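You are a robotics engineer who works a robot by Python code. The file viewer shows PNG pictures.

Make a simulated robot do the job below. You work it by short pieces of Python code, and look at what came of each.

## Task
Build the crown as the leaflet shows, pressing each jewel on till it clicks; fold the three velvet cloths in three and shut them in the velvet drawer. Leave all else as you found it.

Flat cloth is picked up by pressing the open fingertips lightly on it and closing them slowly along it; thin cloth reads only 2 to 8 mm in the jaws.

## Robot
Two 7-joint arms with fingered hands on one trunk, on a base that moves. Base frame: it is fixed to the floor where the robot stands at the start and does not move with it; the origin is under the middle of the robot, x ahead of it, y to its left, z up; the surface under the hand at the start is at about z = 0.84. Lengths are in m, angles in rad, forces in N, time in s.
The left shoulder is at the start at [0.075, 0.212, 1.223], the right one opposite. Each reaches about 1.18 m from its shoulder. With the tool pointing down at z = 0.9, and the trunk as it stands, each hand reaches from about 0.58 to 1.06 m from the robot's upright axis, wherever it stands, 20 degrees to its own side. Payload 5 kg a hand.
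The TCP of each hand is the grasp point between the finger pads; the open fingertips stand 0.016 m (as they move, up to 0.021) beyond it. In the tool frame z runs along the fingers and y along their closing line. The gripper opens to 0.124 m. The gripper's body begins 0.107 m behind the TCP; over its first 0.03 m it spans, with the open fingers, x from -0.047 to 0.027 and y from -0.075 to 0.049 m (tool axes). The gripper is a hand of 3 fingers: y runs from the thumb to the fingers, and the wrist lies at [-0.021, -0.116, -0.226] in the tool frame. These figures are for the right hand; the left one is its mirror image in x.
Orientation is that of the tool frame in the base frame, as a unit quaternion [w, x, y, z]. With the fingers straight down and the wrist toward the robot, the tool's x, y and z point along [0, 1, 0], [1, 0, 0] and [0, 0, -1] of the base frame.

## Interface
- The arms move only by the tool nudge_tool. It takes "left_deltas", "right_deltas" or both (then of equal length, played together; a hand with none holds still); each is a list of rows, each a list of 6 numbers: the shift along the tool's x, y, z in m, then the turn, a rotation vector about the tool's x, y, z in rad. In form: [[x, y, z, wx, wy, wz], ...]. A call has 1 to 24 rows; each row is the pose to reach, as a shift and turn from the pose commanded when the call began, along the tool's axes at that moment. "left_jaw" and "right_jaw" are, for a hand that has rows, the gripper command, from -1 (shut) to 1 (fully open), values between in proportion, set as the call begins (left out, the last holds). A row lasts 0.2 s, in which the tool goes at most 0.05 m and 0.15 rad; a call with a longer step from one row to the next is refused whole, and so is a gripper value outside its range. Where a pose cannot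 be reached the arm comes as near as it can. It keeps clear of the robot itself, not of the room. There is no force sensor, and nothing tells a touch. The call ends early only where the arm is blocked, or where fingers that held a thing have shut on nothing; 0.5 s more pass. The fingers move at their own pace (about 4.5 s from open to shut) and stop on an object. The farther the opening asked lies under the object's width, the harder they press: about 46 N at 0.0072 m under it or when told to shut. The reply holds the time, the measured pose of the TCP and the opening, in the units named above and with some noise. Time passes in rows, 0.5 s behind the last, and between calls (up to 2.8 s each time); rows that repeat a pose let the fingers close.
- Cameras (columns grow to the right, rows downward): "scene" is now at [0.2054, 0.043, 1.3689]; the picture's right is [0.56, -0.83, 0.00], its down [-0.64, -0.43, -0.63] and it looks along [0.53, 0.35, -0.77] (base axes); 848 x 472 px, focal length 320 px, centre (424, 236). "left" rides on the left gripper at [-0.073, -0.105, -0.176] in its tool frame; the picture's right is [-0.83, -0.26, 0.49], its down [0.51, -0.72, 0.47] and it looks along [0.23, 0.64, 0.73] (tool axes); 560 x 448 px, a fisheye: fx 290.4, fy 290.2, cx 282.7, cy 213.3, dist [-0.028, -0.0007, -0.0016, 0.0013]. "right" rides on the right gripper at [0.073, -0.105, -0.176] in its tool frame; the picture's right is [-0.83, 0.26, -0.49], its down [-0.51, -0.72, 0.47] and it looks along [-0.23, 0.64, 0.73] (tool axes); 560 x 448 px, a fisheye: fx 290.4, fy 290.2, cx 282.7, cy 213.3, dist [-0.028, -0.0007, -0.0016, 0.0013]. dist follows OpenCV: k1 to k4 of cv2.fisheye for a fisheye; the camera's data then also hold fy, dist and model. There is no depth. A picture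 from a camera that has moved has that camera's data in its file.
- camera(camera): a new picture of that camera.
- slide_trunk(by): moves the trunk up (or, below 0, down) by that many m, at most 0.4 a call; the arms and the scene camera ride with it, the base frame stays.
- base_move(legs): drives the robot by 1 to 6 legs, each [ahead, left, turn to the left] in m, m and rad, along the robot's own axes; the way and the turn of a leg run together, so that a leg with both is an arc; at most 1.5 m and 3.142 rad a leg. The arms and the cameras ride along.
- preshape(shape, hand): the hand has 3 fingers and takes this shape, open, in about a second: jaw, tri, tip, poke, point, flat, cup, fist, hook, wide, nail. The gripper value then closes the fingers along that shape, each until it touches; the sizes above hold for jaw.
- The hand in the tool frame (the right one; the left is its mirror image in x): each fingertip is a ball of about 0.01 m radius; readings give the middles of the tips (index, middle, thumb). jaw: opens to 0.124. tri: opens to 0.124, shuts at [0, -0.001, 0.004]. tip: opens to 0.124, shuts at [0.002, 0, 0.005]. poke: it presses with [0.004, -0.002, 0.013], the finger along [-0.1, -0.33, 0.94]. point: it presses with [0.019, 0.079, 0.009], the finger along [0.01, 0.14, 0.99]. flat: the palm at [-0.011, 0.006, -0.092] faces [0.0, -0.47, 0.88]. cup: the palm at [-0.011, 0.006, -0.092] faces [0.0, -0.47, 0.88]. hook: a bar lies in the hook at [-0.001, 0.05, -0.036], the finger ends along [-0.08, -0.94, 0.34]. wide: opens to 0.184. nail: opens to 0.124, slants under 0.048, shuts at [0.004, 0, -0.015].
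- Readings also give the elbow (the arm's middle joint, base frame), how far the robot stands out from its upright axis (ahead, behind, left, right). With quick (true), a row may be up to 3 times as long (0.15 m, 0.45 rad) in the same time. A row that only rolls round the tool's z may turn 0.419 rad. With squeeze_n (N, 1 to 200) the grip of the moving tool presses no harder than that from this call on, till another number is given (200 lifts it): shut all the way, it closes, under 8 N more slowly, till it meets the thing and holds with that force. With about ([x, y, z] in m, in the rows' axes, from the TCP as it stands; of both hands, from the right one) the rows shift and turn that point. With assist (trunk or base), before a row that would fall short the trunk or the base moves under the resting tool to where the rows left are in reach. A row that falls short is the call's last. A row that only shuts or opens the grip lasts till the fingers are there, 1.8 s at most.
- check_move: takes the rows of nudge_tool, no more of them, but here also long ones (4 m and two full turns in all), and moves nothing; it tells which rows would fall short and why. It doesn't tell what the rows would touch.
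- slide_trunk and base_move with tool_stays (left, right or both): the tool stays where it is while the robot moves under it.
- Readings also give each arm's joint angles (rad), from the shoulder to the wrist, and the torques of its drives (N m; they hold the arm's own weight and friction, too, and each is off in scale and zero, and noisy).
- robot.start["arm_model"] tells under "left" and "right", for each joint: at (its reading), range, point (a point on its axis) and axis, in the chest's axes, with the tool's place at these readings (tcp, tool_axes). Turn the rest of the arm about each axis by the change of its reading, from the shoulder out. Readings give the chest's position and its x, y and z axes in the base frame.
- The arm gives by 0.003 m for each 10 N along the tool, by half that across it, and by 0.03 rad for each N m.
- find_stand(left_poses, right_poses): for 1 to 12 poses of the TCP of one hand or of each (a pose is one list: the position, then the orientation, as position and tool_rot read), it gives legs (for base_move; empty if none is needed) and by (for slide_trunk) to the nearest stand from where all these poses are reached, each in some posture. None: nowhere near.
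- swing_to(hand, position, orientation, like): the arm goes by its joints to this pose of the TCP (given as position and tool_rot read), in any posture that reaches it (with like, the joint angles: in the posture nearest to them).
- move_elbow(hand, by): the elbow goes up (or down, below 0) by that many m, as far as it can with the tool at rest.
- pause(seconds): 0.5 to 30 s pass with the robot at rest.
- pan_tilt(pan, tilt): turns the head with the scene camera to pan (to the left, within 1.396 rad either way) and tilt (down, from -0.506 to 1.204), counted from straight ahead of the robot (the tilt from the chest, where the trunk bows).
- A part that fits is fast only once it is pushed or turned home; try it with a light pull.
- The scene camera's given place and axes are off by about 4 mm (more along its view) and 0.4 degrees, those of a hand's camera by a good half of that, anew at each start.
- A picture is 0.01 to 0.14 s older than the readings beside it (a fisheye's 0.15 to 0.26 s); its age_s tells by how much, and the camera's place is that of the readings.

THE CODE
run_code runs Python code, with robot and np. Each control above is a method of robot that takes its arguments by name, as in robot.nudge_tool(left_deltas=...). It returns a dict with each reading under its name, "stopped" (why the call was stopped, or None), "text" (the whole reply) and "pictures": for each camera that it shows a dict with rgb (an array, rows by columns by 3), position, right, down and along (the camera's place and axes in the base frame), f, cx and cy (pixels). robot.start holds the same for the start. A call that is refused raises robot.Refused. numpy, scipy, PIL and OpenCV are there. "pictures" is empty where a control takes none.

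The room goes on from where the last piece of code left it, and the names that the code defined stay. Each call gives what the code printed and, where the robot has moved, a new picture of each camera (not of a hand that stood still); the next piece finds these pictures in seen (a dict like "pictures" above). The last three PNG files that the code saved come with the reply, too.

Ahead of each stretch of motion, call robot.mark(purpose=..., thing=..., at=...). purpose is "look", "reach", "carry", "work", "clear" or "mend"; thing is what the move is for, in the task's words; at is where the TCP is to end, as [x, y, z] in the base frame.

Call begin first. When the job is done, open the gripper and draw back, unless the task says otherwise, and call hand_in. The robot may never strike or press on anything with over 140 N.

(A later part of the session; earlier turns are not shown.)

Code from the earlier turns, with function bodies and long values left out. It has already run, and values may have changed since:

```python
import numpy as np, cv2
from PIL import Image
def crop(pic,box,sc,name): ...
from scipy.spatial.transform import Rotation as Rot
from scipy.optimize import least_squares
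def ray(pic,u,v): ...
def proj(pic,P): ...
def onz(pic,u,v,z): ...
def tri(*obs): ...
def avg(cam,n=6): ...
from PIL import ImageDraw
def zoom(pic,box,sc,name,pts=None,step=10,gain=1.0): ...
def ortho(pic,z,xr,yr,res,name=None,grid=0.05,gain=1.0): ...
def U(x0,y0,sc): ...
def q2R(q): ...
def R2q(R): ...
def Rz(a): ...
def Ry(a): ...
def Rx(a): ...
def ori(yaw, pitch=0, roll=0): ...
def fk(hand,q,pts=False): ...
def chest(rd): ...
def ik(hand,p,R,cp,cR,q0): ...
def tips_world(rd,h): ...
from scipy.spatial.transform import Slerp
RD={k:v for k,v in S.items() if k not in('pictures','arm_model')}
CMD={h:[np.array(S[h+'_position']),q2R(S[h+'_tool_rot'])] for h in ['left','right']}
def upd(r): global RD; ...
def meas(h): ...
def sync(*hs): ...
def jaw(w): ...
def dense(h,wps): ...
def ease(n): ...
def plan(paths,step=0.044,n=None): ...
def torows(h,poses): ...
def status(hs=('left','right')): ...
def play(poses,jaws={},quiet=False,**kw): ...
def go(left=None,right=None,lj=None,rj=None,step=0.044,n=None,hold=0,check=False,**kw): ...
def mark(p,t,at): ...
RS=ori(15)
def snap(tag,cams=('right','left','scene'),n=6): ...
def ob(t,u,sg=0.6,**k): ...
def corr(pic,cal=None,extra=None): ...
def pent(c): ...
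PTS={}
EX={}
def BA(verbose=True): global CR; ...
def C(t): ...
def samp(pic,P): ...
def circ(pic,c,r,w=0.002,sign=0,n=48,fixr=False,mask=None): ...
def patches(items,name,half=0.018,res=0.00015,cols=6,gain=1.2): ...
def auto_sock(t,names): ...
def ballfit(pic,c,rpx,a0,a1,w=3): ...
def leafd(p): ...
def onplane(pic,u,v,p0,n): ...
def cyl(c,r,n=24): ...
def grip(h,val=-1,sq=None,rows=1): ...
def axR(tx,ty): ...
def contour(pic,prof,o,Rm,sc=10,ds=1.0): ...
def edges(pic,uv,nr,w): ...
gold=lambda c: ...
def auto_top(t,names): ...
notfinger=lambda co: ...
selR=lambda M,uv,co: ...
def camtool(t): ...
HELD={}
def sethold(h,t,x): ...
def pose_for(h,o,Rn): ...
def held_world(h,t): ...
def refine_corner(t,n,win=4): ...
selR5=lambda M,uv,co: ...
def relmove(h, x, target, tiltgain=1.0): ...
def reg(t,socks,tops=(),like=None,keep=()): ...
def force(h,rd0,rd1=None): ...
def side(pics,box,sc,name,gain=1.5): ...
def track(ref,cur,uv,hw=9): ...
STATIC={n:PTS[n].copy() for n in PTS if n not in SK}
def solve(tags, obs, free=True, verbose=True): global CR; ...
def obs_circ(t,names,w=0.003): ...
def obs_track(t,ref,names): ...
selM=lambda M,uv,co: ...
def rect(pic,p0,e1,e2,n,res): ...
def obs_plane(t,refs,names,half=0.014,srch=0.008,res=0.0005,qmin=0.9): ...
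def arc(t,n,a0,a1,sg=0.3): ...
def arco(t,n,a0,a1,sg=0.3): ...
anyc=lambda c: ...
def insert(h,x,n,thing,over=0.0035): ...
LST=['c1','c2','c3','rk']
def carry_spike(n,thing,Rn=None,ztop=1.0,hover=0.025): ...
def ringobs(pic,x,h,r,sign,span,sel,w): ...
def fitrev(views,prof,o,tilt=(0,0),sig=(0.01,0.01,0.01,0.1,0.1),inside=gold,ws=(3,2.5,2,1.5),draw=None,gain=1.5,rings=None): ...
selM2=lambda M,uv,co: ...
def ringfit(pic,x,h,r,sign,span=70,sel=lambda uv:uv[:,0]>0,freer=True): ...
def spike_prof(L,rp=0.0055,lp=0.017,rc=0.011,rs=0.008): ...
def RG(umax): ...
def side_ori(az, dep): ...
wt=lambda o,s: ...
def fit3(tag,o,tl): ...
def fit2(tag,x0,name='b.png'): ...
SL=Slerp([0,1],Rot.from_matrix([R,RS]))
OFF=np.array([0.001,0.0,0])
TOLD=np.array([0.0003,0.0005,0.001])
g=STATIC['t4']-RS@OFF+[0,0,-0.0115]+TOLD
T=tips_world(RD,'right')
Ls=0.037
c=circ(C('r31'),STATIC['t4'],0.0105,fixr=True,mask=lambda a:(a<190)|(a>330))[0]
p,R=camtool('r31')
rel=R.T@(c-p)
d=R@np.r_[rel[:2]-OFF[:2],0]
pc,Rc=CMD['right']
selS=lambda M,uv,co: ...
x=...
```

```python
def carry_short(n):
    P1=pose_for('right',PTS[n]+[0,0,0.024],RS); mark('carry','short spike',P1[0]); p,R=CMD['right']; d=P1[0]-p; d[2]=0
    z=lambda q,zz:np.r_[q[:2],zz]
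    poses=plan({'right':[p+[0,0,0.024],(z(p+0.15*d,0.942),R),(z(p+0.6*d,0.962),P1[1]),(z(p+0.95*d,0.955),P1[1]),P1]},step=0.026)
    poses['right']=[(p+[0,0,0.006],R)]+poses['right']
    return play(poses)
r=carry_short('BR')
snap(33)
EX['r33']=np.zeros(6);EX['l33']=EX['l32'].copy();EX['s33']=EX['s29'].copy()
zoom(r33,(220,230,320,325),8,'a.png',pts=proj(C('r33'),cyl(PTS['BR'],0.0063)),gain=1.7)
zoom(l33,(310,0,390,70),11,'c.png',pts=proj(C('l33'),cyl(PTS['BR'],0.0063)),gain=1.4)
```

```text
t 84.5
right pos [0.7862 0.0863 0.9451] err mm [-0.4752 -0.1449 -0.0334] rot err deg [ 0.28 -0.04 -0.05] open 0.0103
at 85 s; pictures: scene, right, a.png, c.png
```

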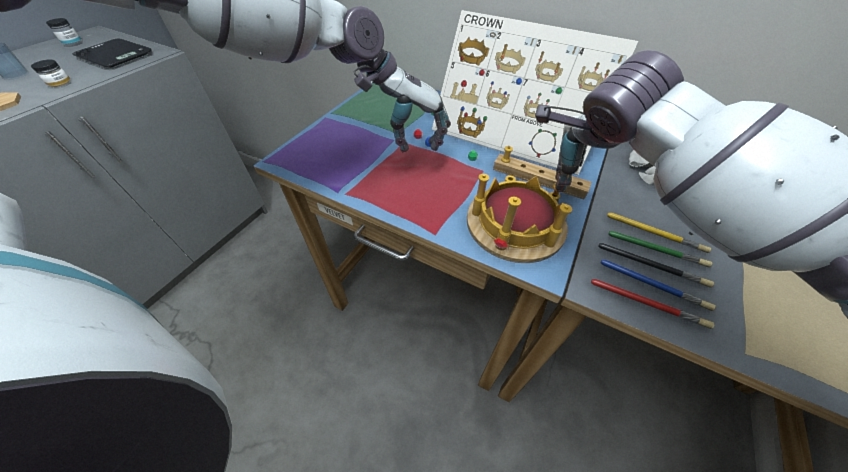

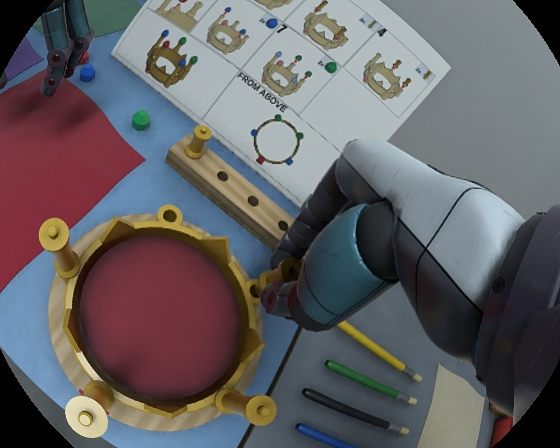

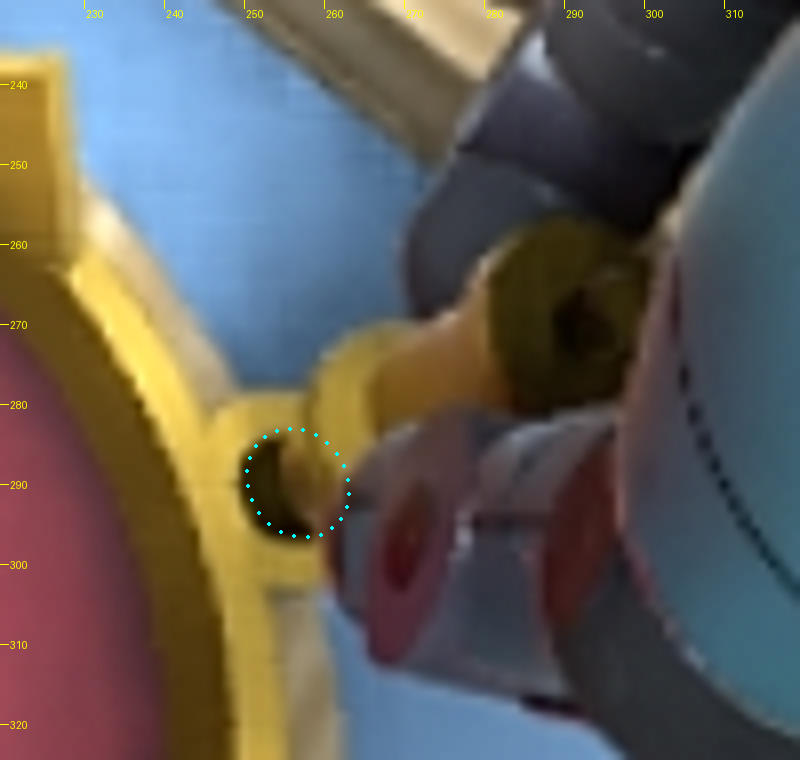

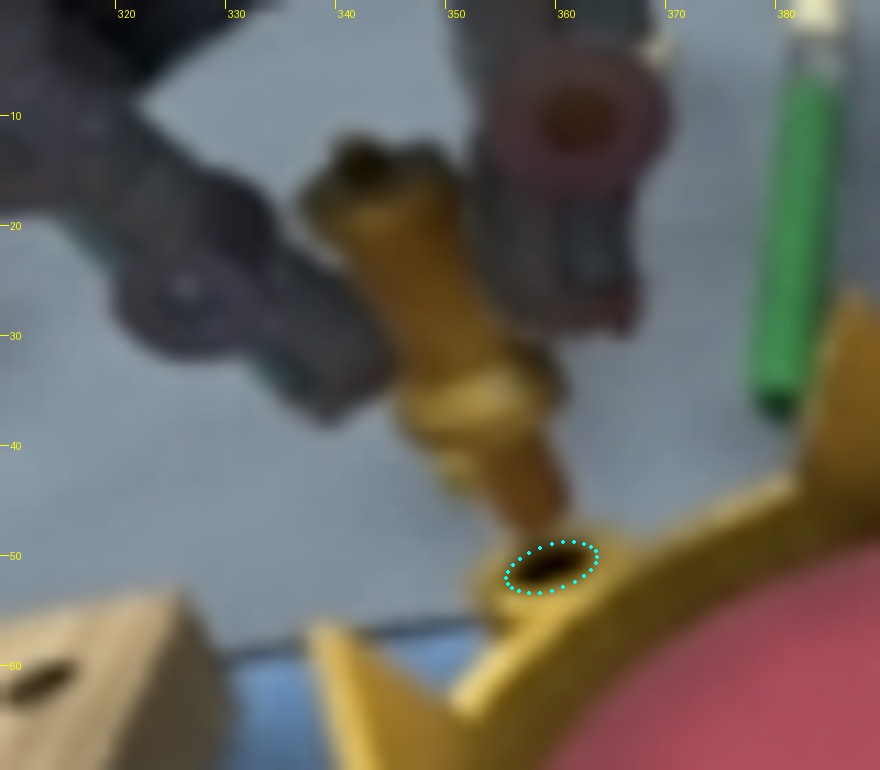

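```python
solve(['r33','l33'],obs_circ('r33',['BL','h2','h3','t1'])+arco('r33','BR',80,220,0.15)+obs_circ('l33',['BL'])+wt(obs_circ('l33',['BR']),.15)+obs_track('l33','l1',LST))
o,tl=held_world('right','r33');print('pred',o-PTS['BR'],np.degrees(tl))
selS=lambda M,uv,co:(uv[:,1]<277)&(uv[:,0]<298)
x=fitrev([(C('r33'),selS),(C('l33'),lambda M,uv,co:(co.sum(1)>250)&(uv[:,1]<48))],spike_prof(Ls),o,tilt=tl,sig=(.002,.002,.0015,.05,.05),ws=(2.5,2,1.5,1.5),inside=anyc,draw='b.png',rings=RG(263))
tip=x[:3]+axR(*x[3:])@[0,0,-0.017];print('origin',x[:3]-PTS['BR'],'tip',tip-PTS['BR'],RD['right_fingertips'])
```

```text
arc r33 BR [-1.4  0.6  0. ] [-1.6  1.3  0. ] 0.15 0.24 19
crown moved [ 0.05 -0.06  0.04] ex {'r33': [0.4, 0.1, 2.2, 0.1, 0.2, -2.0], 'l33': [-0.6, -2.6, -1.1, 3.1, -0.4, 5.9]}
res [('r33', 'h3', [-0.2, 0.4])]
pred [-0.0002 -0.0001  0.0262] [ 0.2862 -0.0279]
fit o [0.7851 0.0857 0.9217] tilt deg [-0.29  1.4 ] sd mm/deg [0.19 0.16 0.16 0.49 0.55] n [50, 84] med 0.3
origin [-0.0002 -0.0004  0.0242] tip [-0.0007 -0.0005  0.0072] [[0.0032, 0.0112, 0.0051], [-0.0121, -0.0031, -0.0709], [0.0004, -0.0189, 0.003]]
at 85 s; pictures: b.png
```

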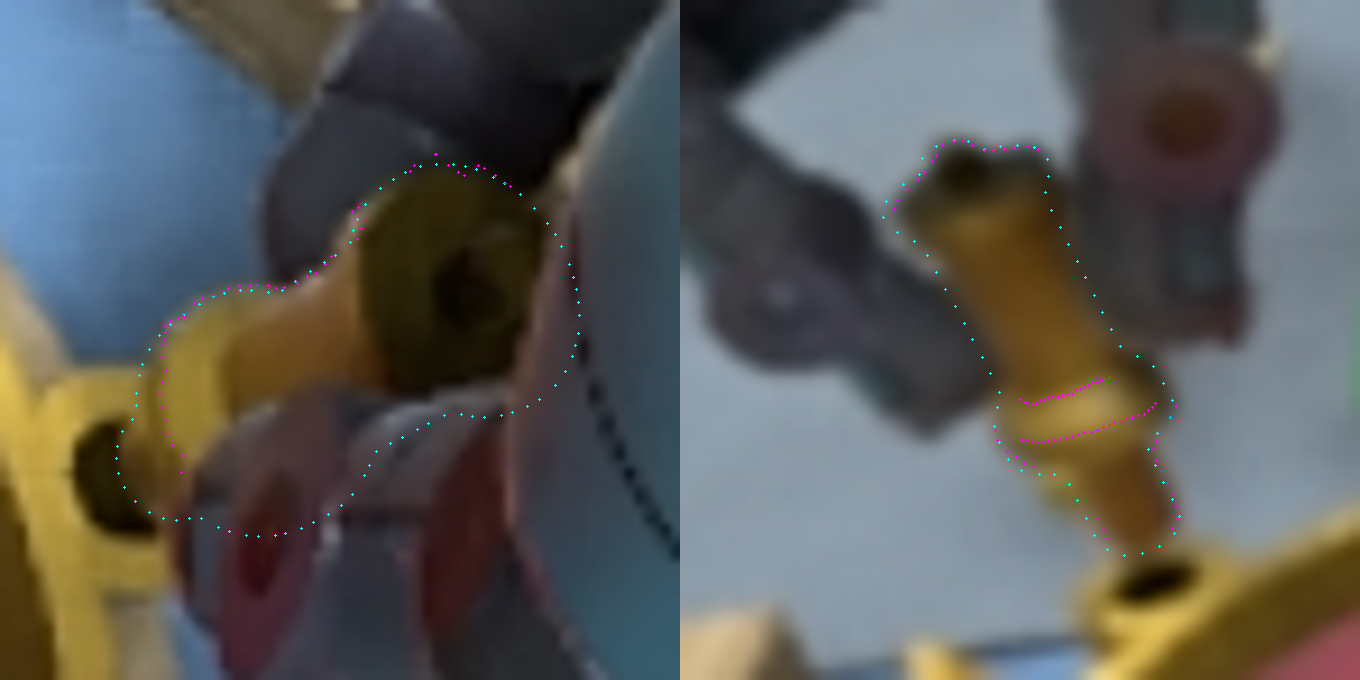

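```python
z0=meas('right')[0][2]; h0=x[2]-PTS['BR'][2]
r=insert('right',x,'BR','short spike',over=0.003)
sunk=z0-meas('right')[0][2];print('sunk',sunk,'of',h0)
if sunk>h0-0.0015:
    p,R=CMD['right'];mark('clear','short spike',p+[0,0,0.05])
    r=play({'right':[(p+[0,0,0.002],R)]*2+[(p+[0,0,0.003],R)]*3+[(p+[0,0,0.012],R)]},{'right':jaw(0.034)});print(RD['right_fingertips'])
snap(34,('right','left'))
side([r33,r34],(220,230,320,325),7,'a.png',1.7);side([l33,l34],(320,5,390,75),10,'b.png',1.4)
```

```text
t 86.1
right pos [0.7865 0.0861 0.9213] err mm [ 0.1496 -0.6412  3.3797] rot err deg [ 0.25  0.01 -0.12] open 0.0106
push force on the world ~ [-0.7  2.4 -7.8] dtau [-5.98 -1.01 -4.73  0.55  0.74 -0.05 -0.1 ]
[[0.0034, 0.012, 0.0053], [-0.0121, -0.0031, -0.0709], [0.0001, -0.018, 0.0028]]
sunk 0.023800000000000043 of 0.02423485003436776
t 87.7
right pos [0.7859 0.0861 0.9298] err mm [-0.4504 -0.6412 -0.1203] rot err deg [ 0.16  0.08 -0.03] open 0.035
[[0.0008, 0.0267, 0.0052], [-0.0126, -0.0053, -0.06], [0.0003, -0.028, 0.003]]
at 88 s; pictures: scene, right, a.png, b.png
```

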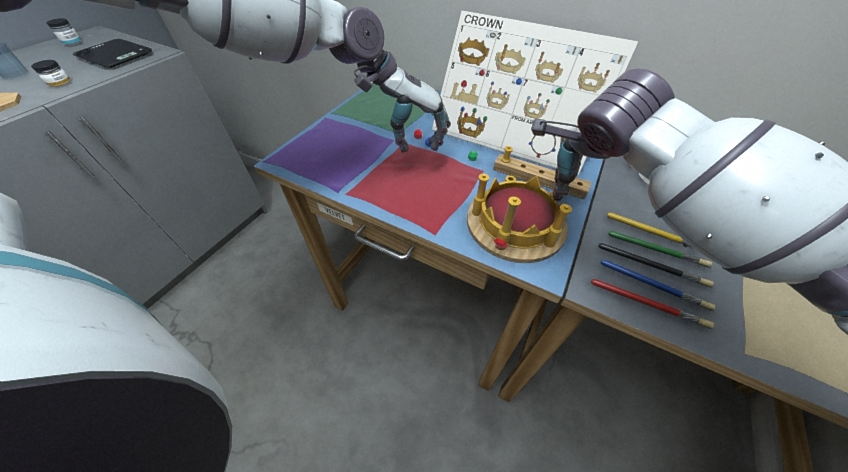

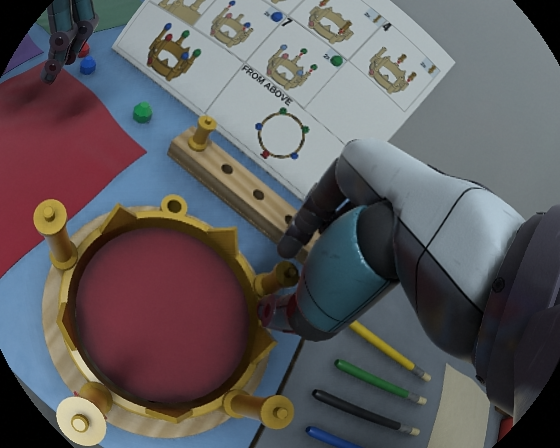

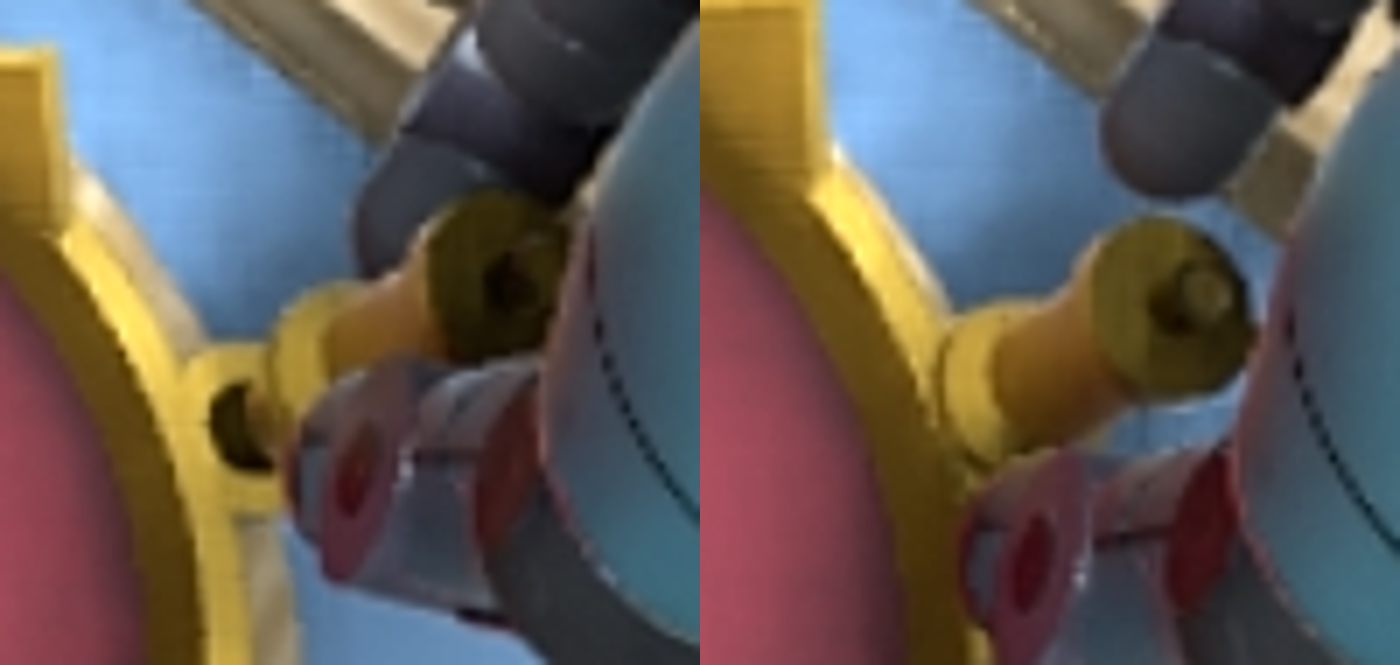

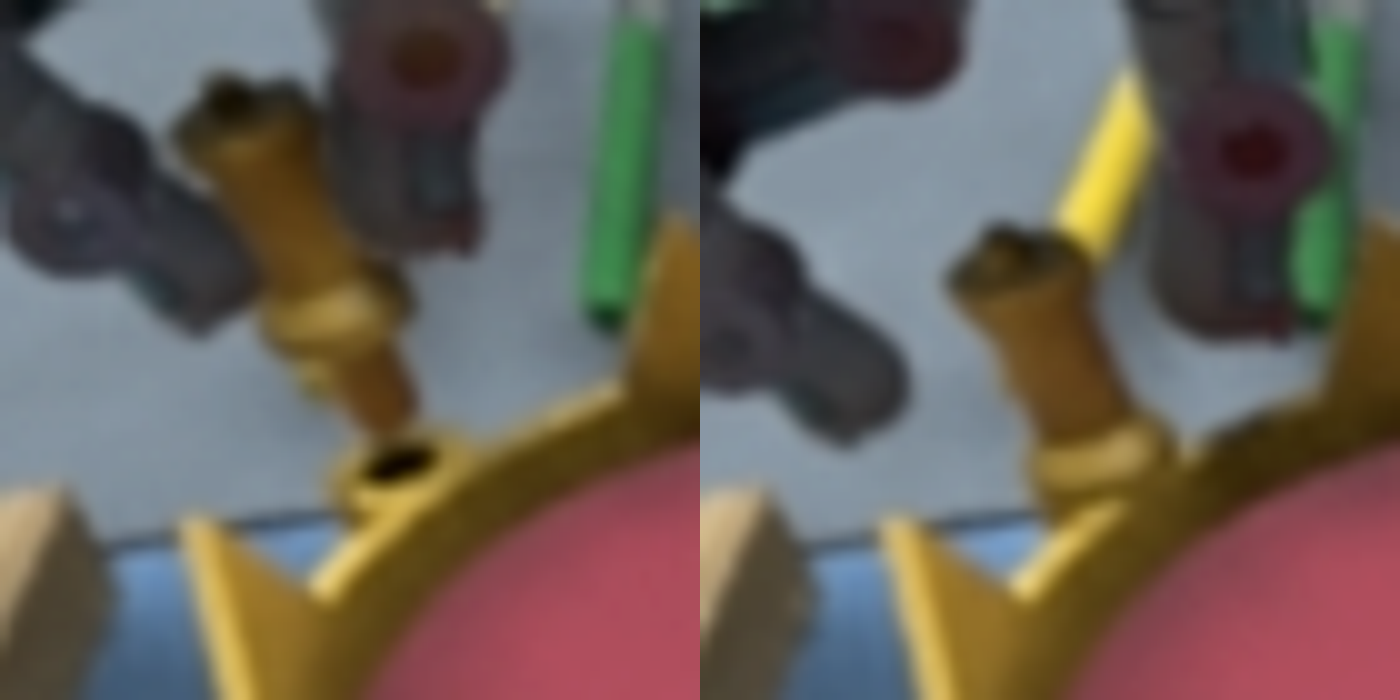

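```python
p,R=CMD['right']; OFF=np.array([0.001,-0.0008,0])
g=STATIC['t1']-RS@OFF+[0,0,-0.0115]+[0,0,0.0005]
mark('reach','short spike',g)
r=go(right=[(p+[0.002,0.002,0.028],R),([0.83,0.16,0.975],RS),([g[0]-0.004,g[1]-0.005,0.945],RS),([g[0],g[1],0.92],RS),(g,RS)],step=0.04)
snap(35,('right','left'))
EX['r35']=np.zeros(6);EX['l35']=EX['l33'].copy()
pic=C('r35');zoom(r35,(200,200,340,340),7,'a.png',pts=proj(pic,np.r_[tips_world(RD,'right'),cyl(STATIC['t1'],0.0105)]),gain=1.6)
c=circ(pic,STATIC['t1'],0.0105,w=0.003,fixr=True,mask=lambda a:(a<190)|(a>330))[0];p,R=meas('right');rel=R.T@(c-p);print(c-STATIC['t1'],rel)
```

```text
t 89.8
right pos [0.8798 0.2353 0.8929] err mm [ 0.2028 -0.1806  0.5999] rot err deg [ 0.07  0.09 -0.14] open 0.035
[0.     0.0009 0.    ] [ 0.0021 -0.0007 -0.0104]
at 90 s; pictures: scene, right, a.png
```

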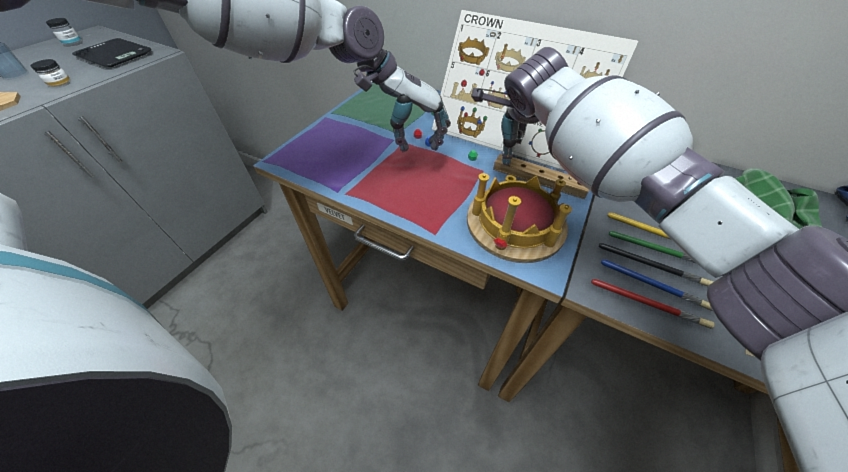

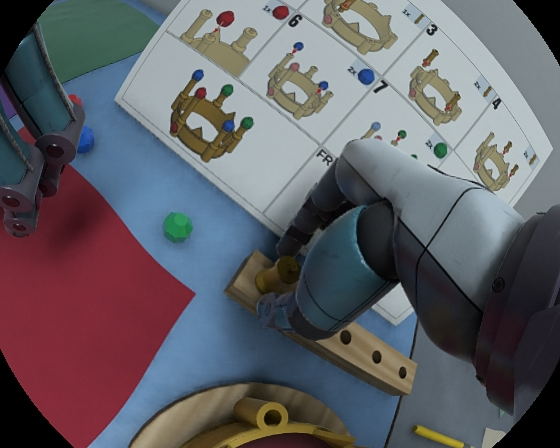

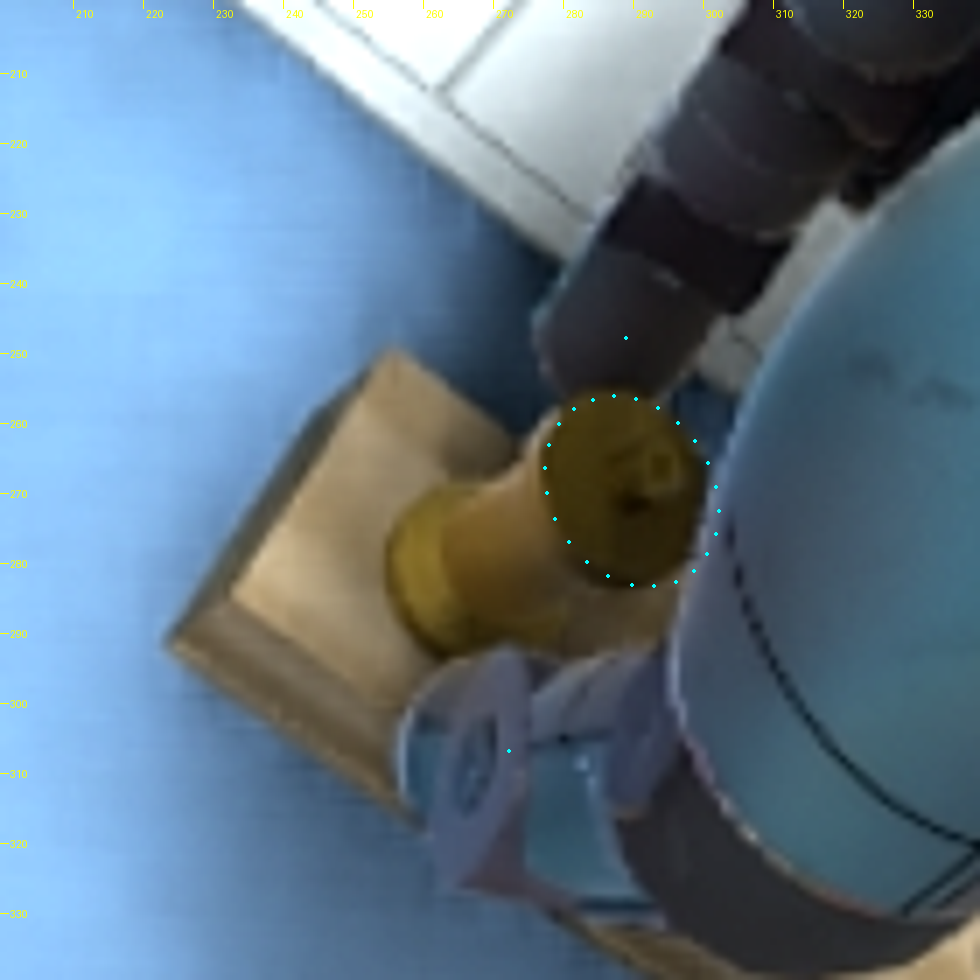

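```python
pc,Rc=CMD['right'];d=Rc@np.array([0.0007,0,0])
r=play({'right':[(pc+d,Rc)]*6},{'right':-1},squeeze_n=12);print(RD['right_fingertips'])
assert RD['right_opening']>0.005
HELD['right']=(np.array([0.001,-0.0012,0.025]),np.array([-0.005,0.005,-1.]))
r=carry_short('BL')
snap(36,('right','left'))
EX['r36']=np.zeros(6);EX['l36']=EX['l33'].copy()
zoom(r36,(220,230,320,325),8,'a.png',pts=proj(C('r36'),cyl(PTS['BL'],0.0063)),gain=1.7)
zoom(l36,(280,30,370,120),9,'c.png',pts=proj(C('l36'),cyl(PTS['BL'],0.0063)),gain=1.4)
```

```text
t 92.3
right pos [0.8797 0.2364 0.893 ] err mm [0.284  0.2432 0.6999] rot err deg [ 0.07  0.09 -0.14] open 0.0114
[[0.002, 0.0126, 0.0051], [-0.0134, -0.004, -0.0703], [-0.0005, -0.0178, 0.0019]]
t 94.6
right pos [0.7825 0.1866 0.947 ] err mm [-0.6061 -0.3835  0.5088] rot err deg [ 0.25  0.03 -0.05] open 0.0099
at 95 s; pictures: scene, right, a.png, c.png
```

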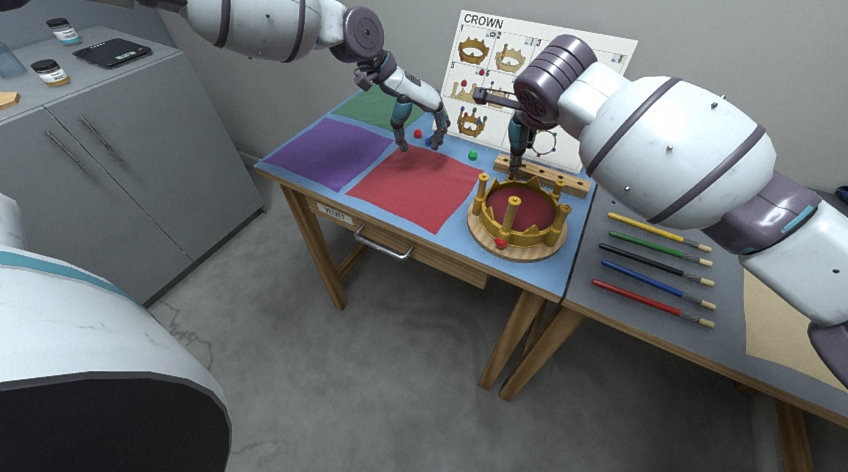

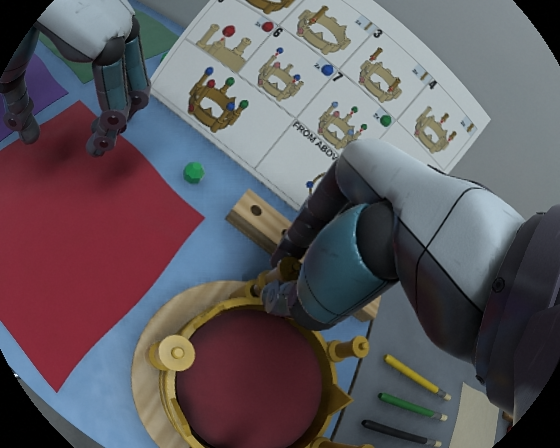

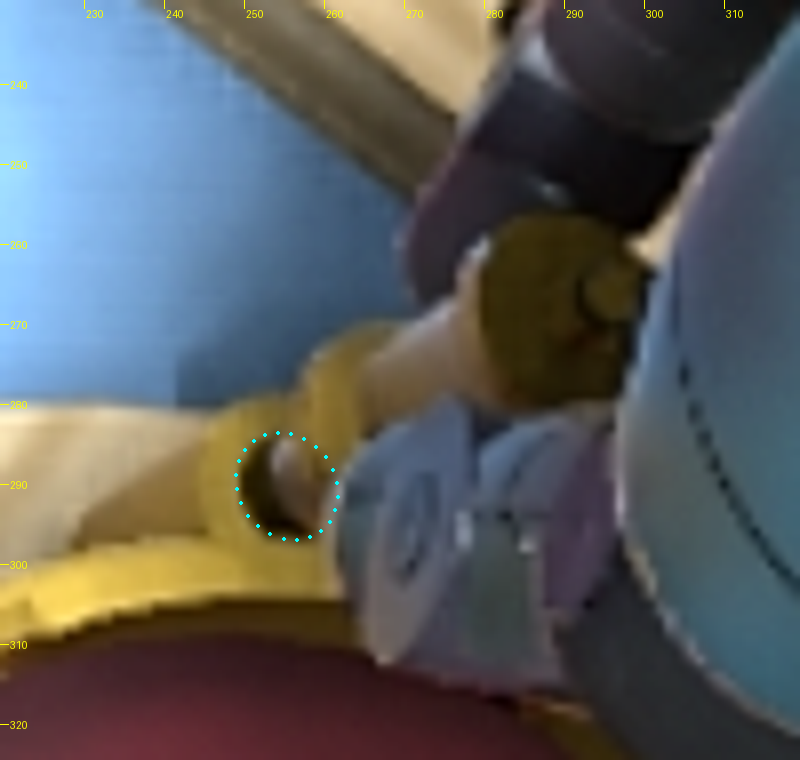

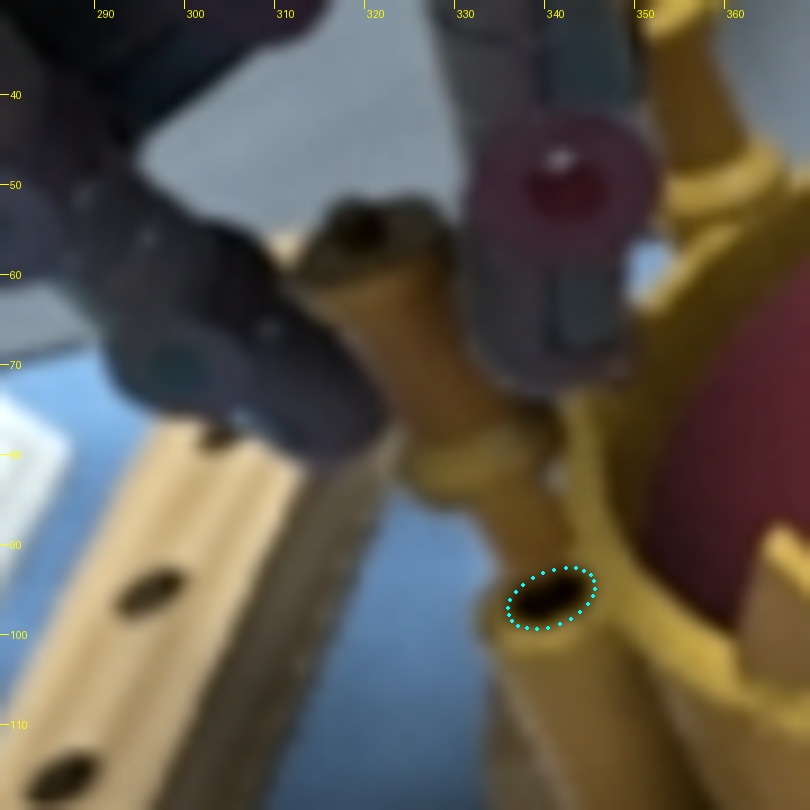

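```python
solve(['r36','l36'],obs_circ('r36',['h1'])+wt(obs_plane('r36',['r14','r20'],['c1','c2','c3']),.8)+arco('r36','BL',80,220,0.15)+wt(obs_circ('l36',['BL']),.15)+obs_circ('l36',['h2','h3'])+obs_track('l36','l1',LST),free=False)
o,tl=held_world('right','r36');print('pred',o-PTS['BL'],np.degrees(tl))
x=fitrev([(C('r36'),selS),(C('l36'),lambda M,uv,co:(co.sum(1)>250)&(uv[:,1]<92)&~((uv[:,0]>335)&(uv[:,1]>70)))],spike_prof(Ls),o,tilt=tl,sig=(.002,.002,.0015,.05,.05),ws=(2.5,2,1.5,1.5),inside=anyc,draw='b.png',rings=RG(263),gain=2)
tip=x[:3]+axR(*x[3:])@[0,0,-0.017];print('origin',x[:3]-PTS['BL'],'tip',tip-PTS['BL'],RD['right_fingertips'])
```

```text
r36 tracked ['c1', 'c2', 'c3']
arc r36 BL [-0.2 -0.5  0. ] [-0.7 -1.6  0. ] 0.07 0.17 19
crown moved [ 0.  0. -0.] ex {'r36': [0.1, 0.3, -0.4, 0.8, -1.1, -0.8], 'l36': [-0.0, -3.2, -1.0, 5.0, 1.1, 5.6]}
res [('r36', 'c1', [-0.1, -0.5]), ('r36', 'c2', [0.4, -0.2]), ('l36', 'h3', [0.6, 0.2]), ('l36', 'c1', [-0.4, 0.1]), ('l36', 'rk', [-0.4, -0.0])]
pred [-0.0003  0.0001  0.0242] [ 0.2883 -0.0347]
fit o [0.7808 0.1878 0.9209] tilt deg [0.15 1.22] sd mm/deg [0.3  0.18 0.16 0.46 0.7 ] n [50, 74] med 0.3
origin [-0.001   0.0003  0.0234] tip [-0.0014  0.0003  0.0064] [[0.002, 0.0126, 0.0051], [-0.0127, -0.0036, -0.0713], [-0.0005, -0.0178, 0.0019]]
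at 95 s; pictures: b.png
```

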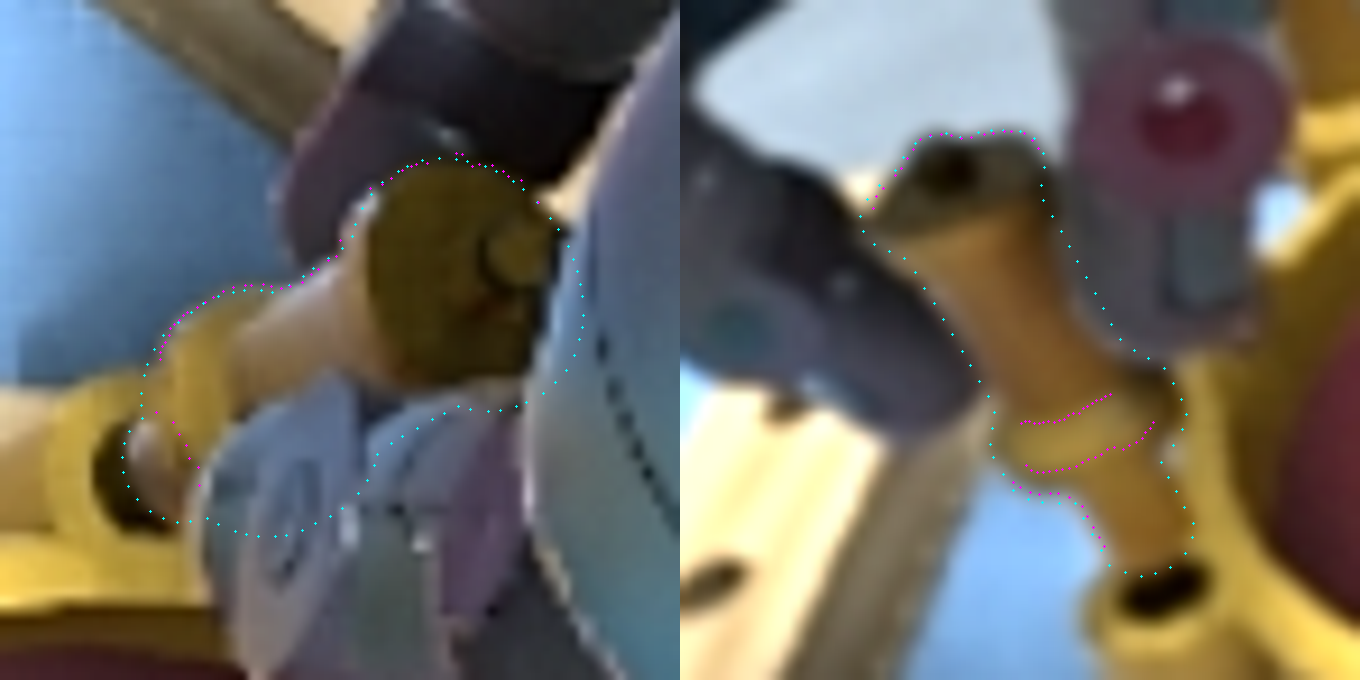

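```python
x[0]+=0.0003
z0=meas('right')[0][2]; h0=x[2]-PTS['BL'][2]
r=insert('right',x,'BL','short spike',over=0.003)
sunk=z0-meas('right')[0][2];print('sunk',sunk,'of',h0)
if sunk>h0-0.0015:
    p,R=CMD['right'];mark('clear','short spike',p+[0,0,0.05])
    r=play({'right':[(p+[0,0,0.002],R)]*2+[(p+[0,0,0.003],R)]*3+[(p+[0,0,0.012],R)]},{'right':jaw(0.04)});print(RD['right_fingertips'])
snap(37)
side([r36,r37],(220,230,320,325),7,'a.png',1.7);side([l36,l37],(300,40,370,110),10,'b.png',1.4)
Image.fromarray(np.hstack([np.array(Image.fromarray(np.clip(p['rgb'][int(c[1])-22:int(c[1])+22,int(c[0])-22:int(c[0])+22]*1.5,0,255).astype(np.uint8)).resize((480,480),Image.BICUBIC)) for p,c in ((r35,(178,227)),(r28,(199,272)),(r31,(79,135)))])).save('c.png')
```

```text
t 96.2
right pos [0.7833 0.1865 0.9223] err mm [ 0.0314 -0.2997  2.1833] rot err deg [ 0.15 -0.01 -0.04] open 0.0103
push force on the world ~ [-0.1  0.7 -3.9] dtau [-3.4   0.1  -1.75 -0.26  0.37 -0.11  0.  ]
[[0.002, 0.0126, 0.0051], [-0.0127, -0.0036, -0.0713], [0.0004, -0.0182, 0.0038]]
sunk 0.024699999999999944 of 0.023400908872720616
t 97.8
right pos [0.783  0.186  0.9325] err mm [-0.2686 -0.7997  0.3833] rot err deg [ 0.13  0.15 -0.04] open 0.0426
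[[0.0014, 0.0296, 0.0047], [-0.0127, -0.0041, -0.0596], [0.0001, -0.031, 0.0034]]
at 98 s; pictures: scene, right, a.png, b.png, c.png
```

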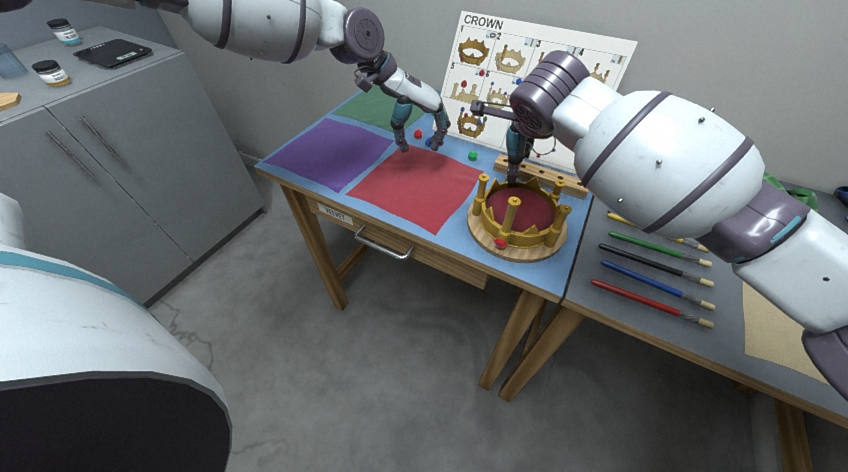

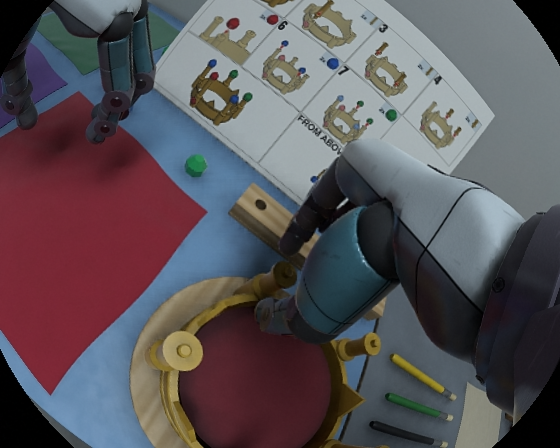

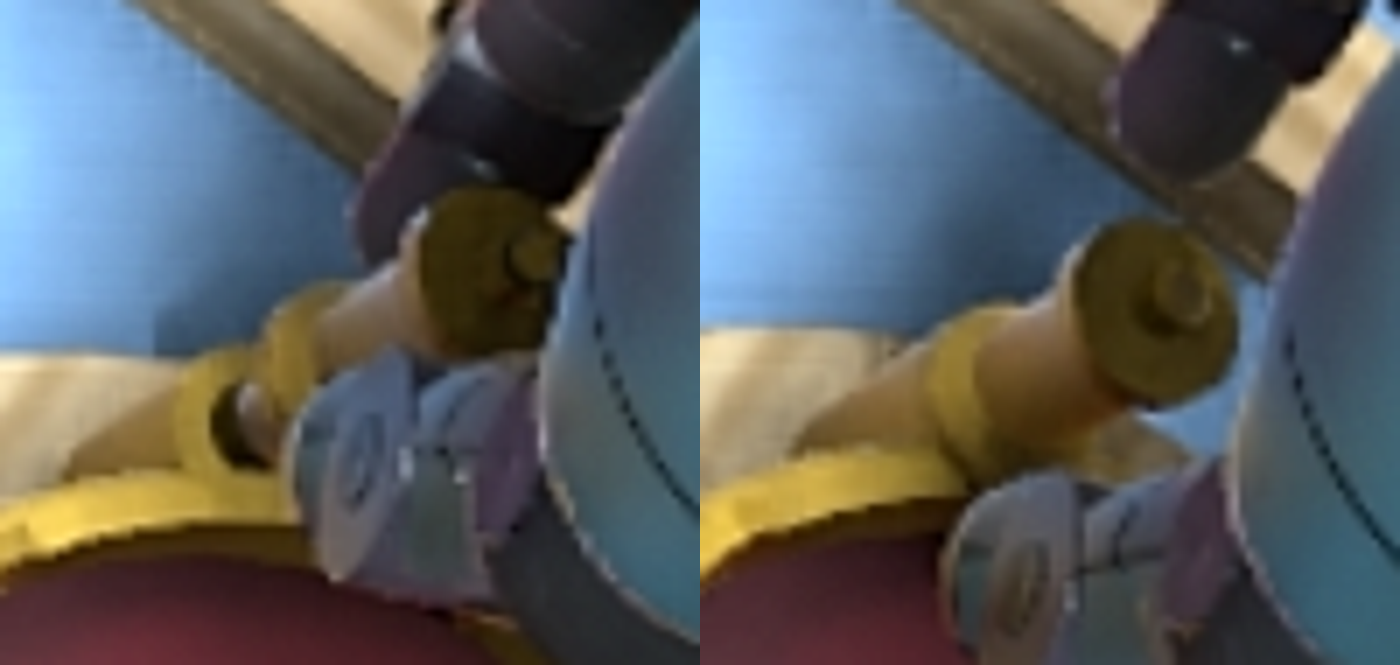

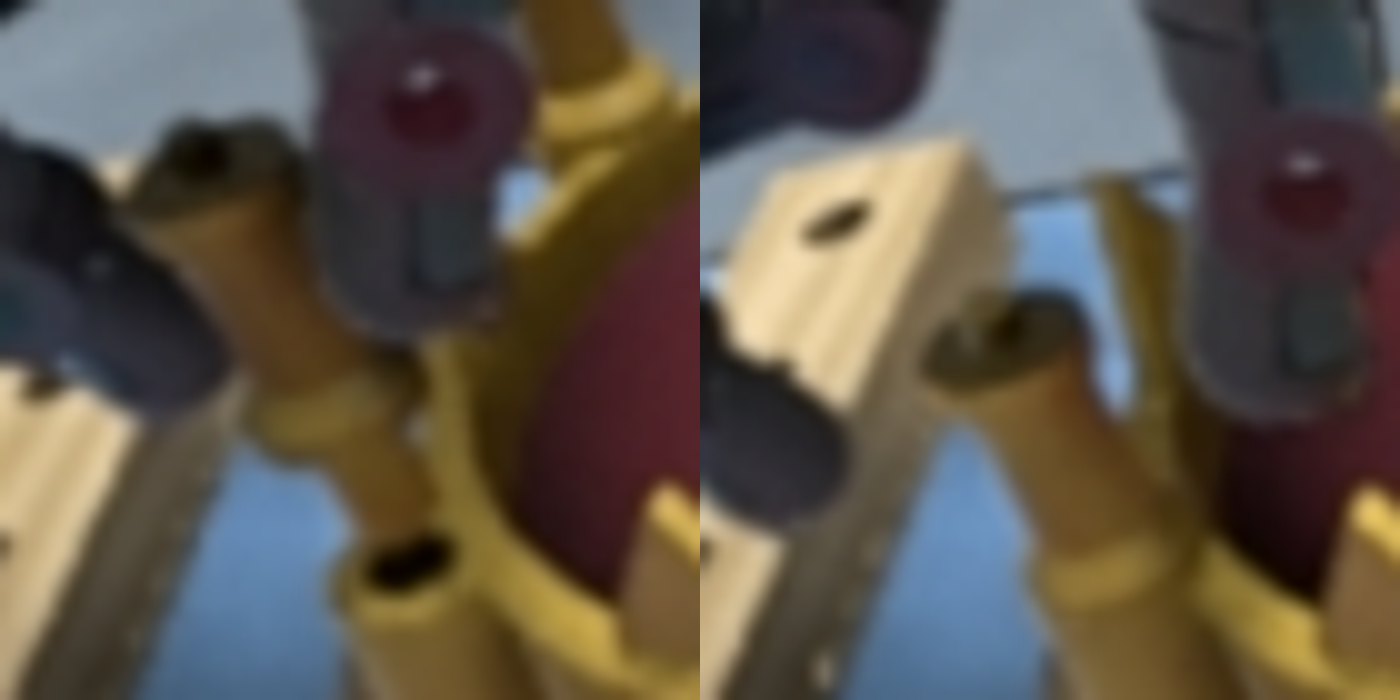

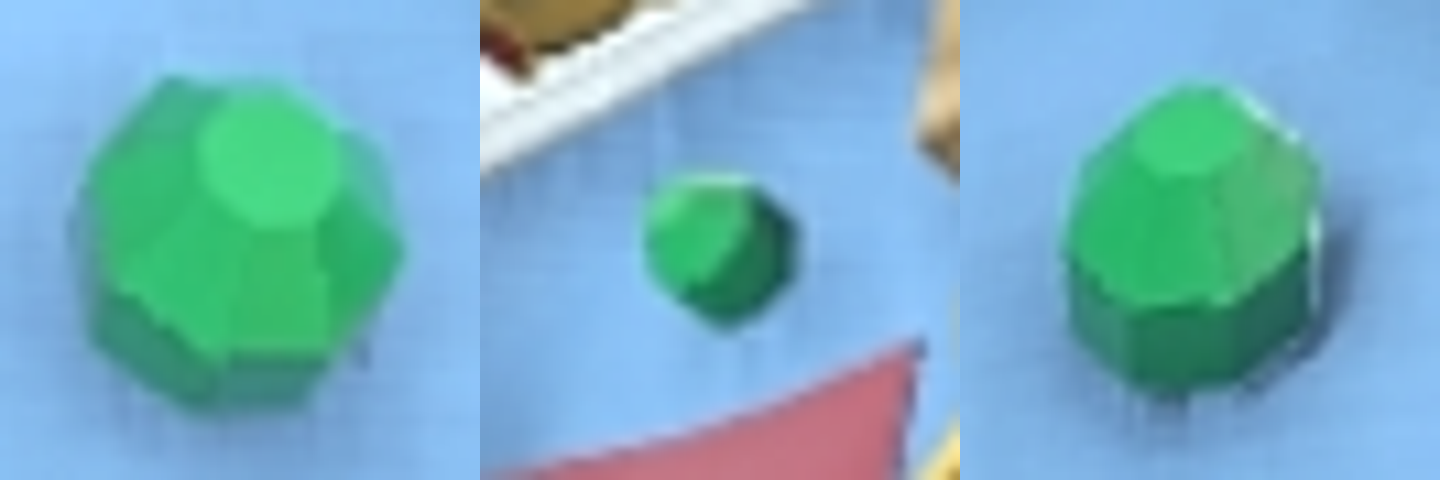

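```python
solve(['r35'],obs_circ('r35',['BL','h4','h3','h5'])+obs_plane('r35',['r14','r20'],['c1']),free=False)
k=480/44; ua_=U(156,205,k); ub_=U(57,113,k); uc_=U(177,250,k)
up=[('r35',ua_(*p)) for p in [(402,250),(330,350),(222,350),(115,283),(88,175),(168,78)]]+[('r31',ub_(*p)) for p in [(105,250),(165,303),(262,300),(350,255),(362,170)]]
lo=[('r35',ua_(*p)) for p in [(305,410),(195,410),(92,340)]]+[('r31',ub_(*p)) for p in [(108,310),(168,380),(262,393)]]
tp=[('r35',ua_(268,155)),('r31',ub_(227,135))]
def octv(x,y,a,r,z): th=a+np.arange(8)*np.pi/4; return np.stack([x+r*np.cos(th),y+r*np.sin(th),0*th+z],1)
def f(q):
    x,y,a,r1,z2,r0_,z1,z3=q;res=[]
    for L,V in ((up,octv(x,y,a,r1,z2)),(lo,octv(x,y,a,r0_,z1)),(tp,np.array([[x,y,z3]]))):
        for t,uv in L:
            e=proj(C(t),V)-uv; res.append(e[np.argmin(np.linalg.norm(e,axis=1))])
    return np.concatenate(res)
best=min((least_squares(f,[0.862,0.322,a,0.0125,0.856,0.0125,0.846,0.868],x_scale=.001) for a in (0,.2,.4,.6)),key=lambda s:s.cost);print(best.x,np.degrees(best.x[2]),np.abs(best.fun).max())
q=best.x
V=np.r_[octv(q[0],q[1],q[2],q[3],q[4]),octv(q[0],q[1],q[2],q[5],q[6]),octv(q[0],q[1],q[2],0.0056,q[7])]
def tiles(items,name,hw=20,W=470,gain=1.4):
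    T=[]
    for pic,P in items:
        uv=proj(pic,P);c=uv.reshape(-1,2).mean(0);x0,y0=int(c[0])-hw,int(c[1])-hw;k=W/(2*hw)
        I=Image.fromarray(np.clip(pic['rgb']*float(gain),0,255).astype(np.uint8)).crop((x0,y0,x0+2*hw,y0+2*hw)).resize((W,W),Image.BICUBIC);d=ImageDraw.Draw(I)
        for p in uv.reshape(-1,2):
            X,Y=(p-[x0,y0]+.5)*k;d.ellipse([X-1.5,Y-1.5,X+1.5,Y+1.5],fill=(255,255,0))
        T.append(np.array(I))
    while len(T)%3 and len(T)>3: T.append(T[0]*0)
    Image.fromarray(np.vstack([np.hstack(T[i:i+3]) for i in range(0,len(T),3)])).save(name)
tiles([(C(t),V) for t in ['r35','r31','r28','r0','r19','r14']],'a.png',hw=18)
# leaflet's picture of a jewel
zoom(r35,(195,0,385,95),7.4,'b.png',gain=1.2,step=20)
```

```text
r35 tracked ['c1']
crown moved [ 0.  0. -0.] ex {'r35': [-1.0, -0.4, 0.6, -0.1, 0.0, -0.4]}
res []
[0.8673 0.3238 0.8675 0.0118 0.8521 0.0095 0.8395 0.8661] 49.70644919521979 4.587166248574164
at 98 s; pictures: a.png, b.png
```

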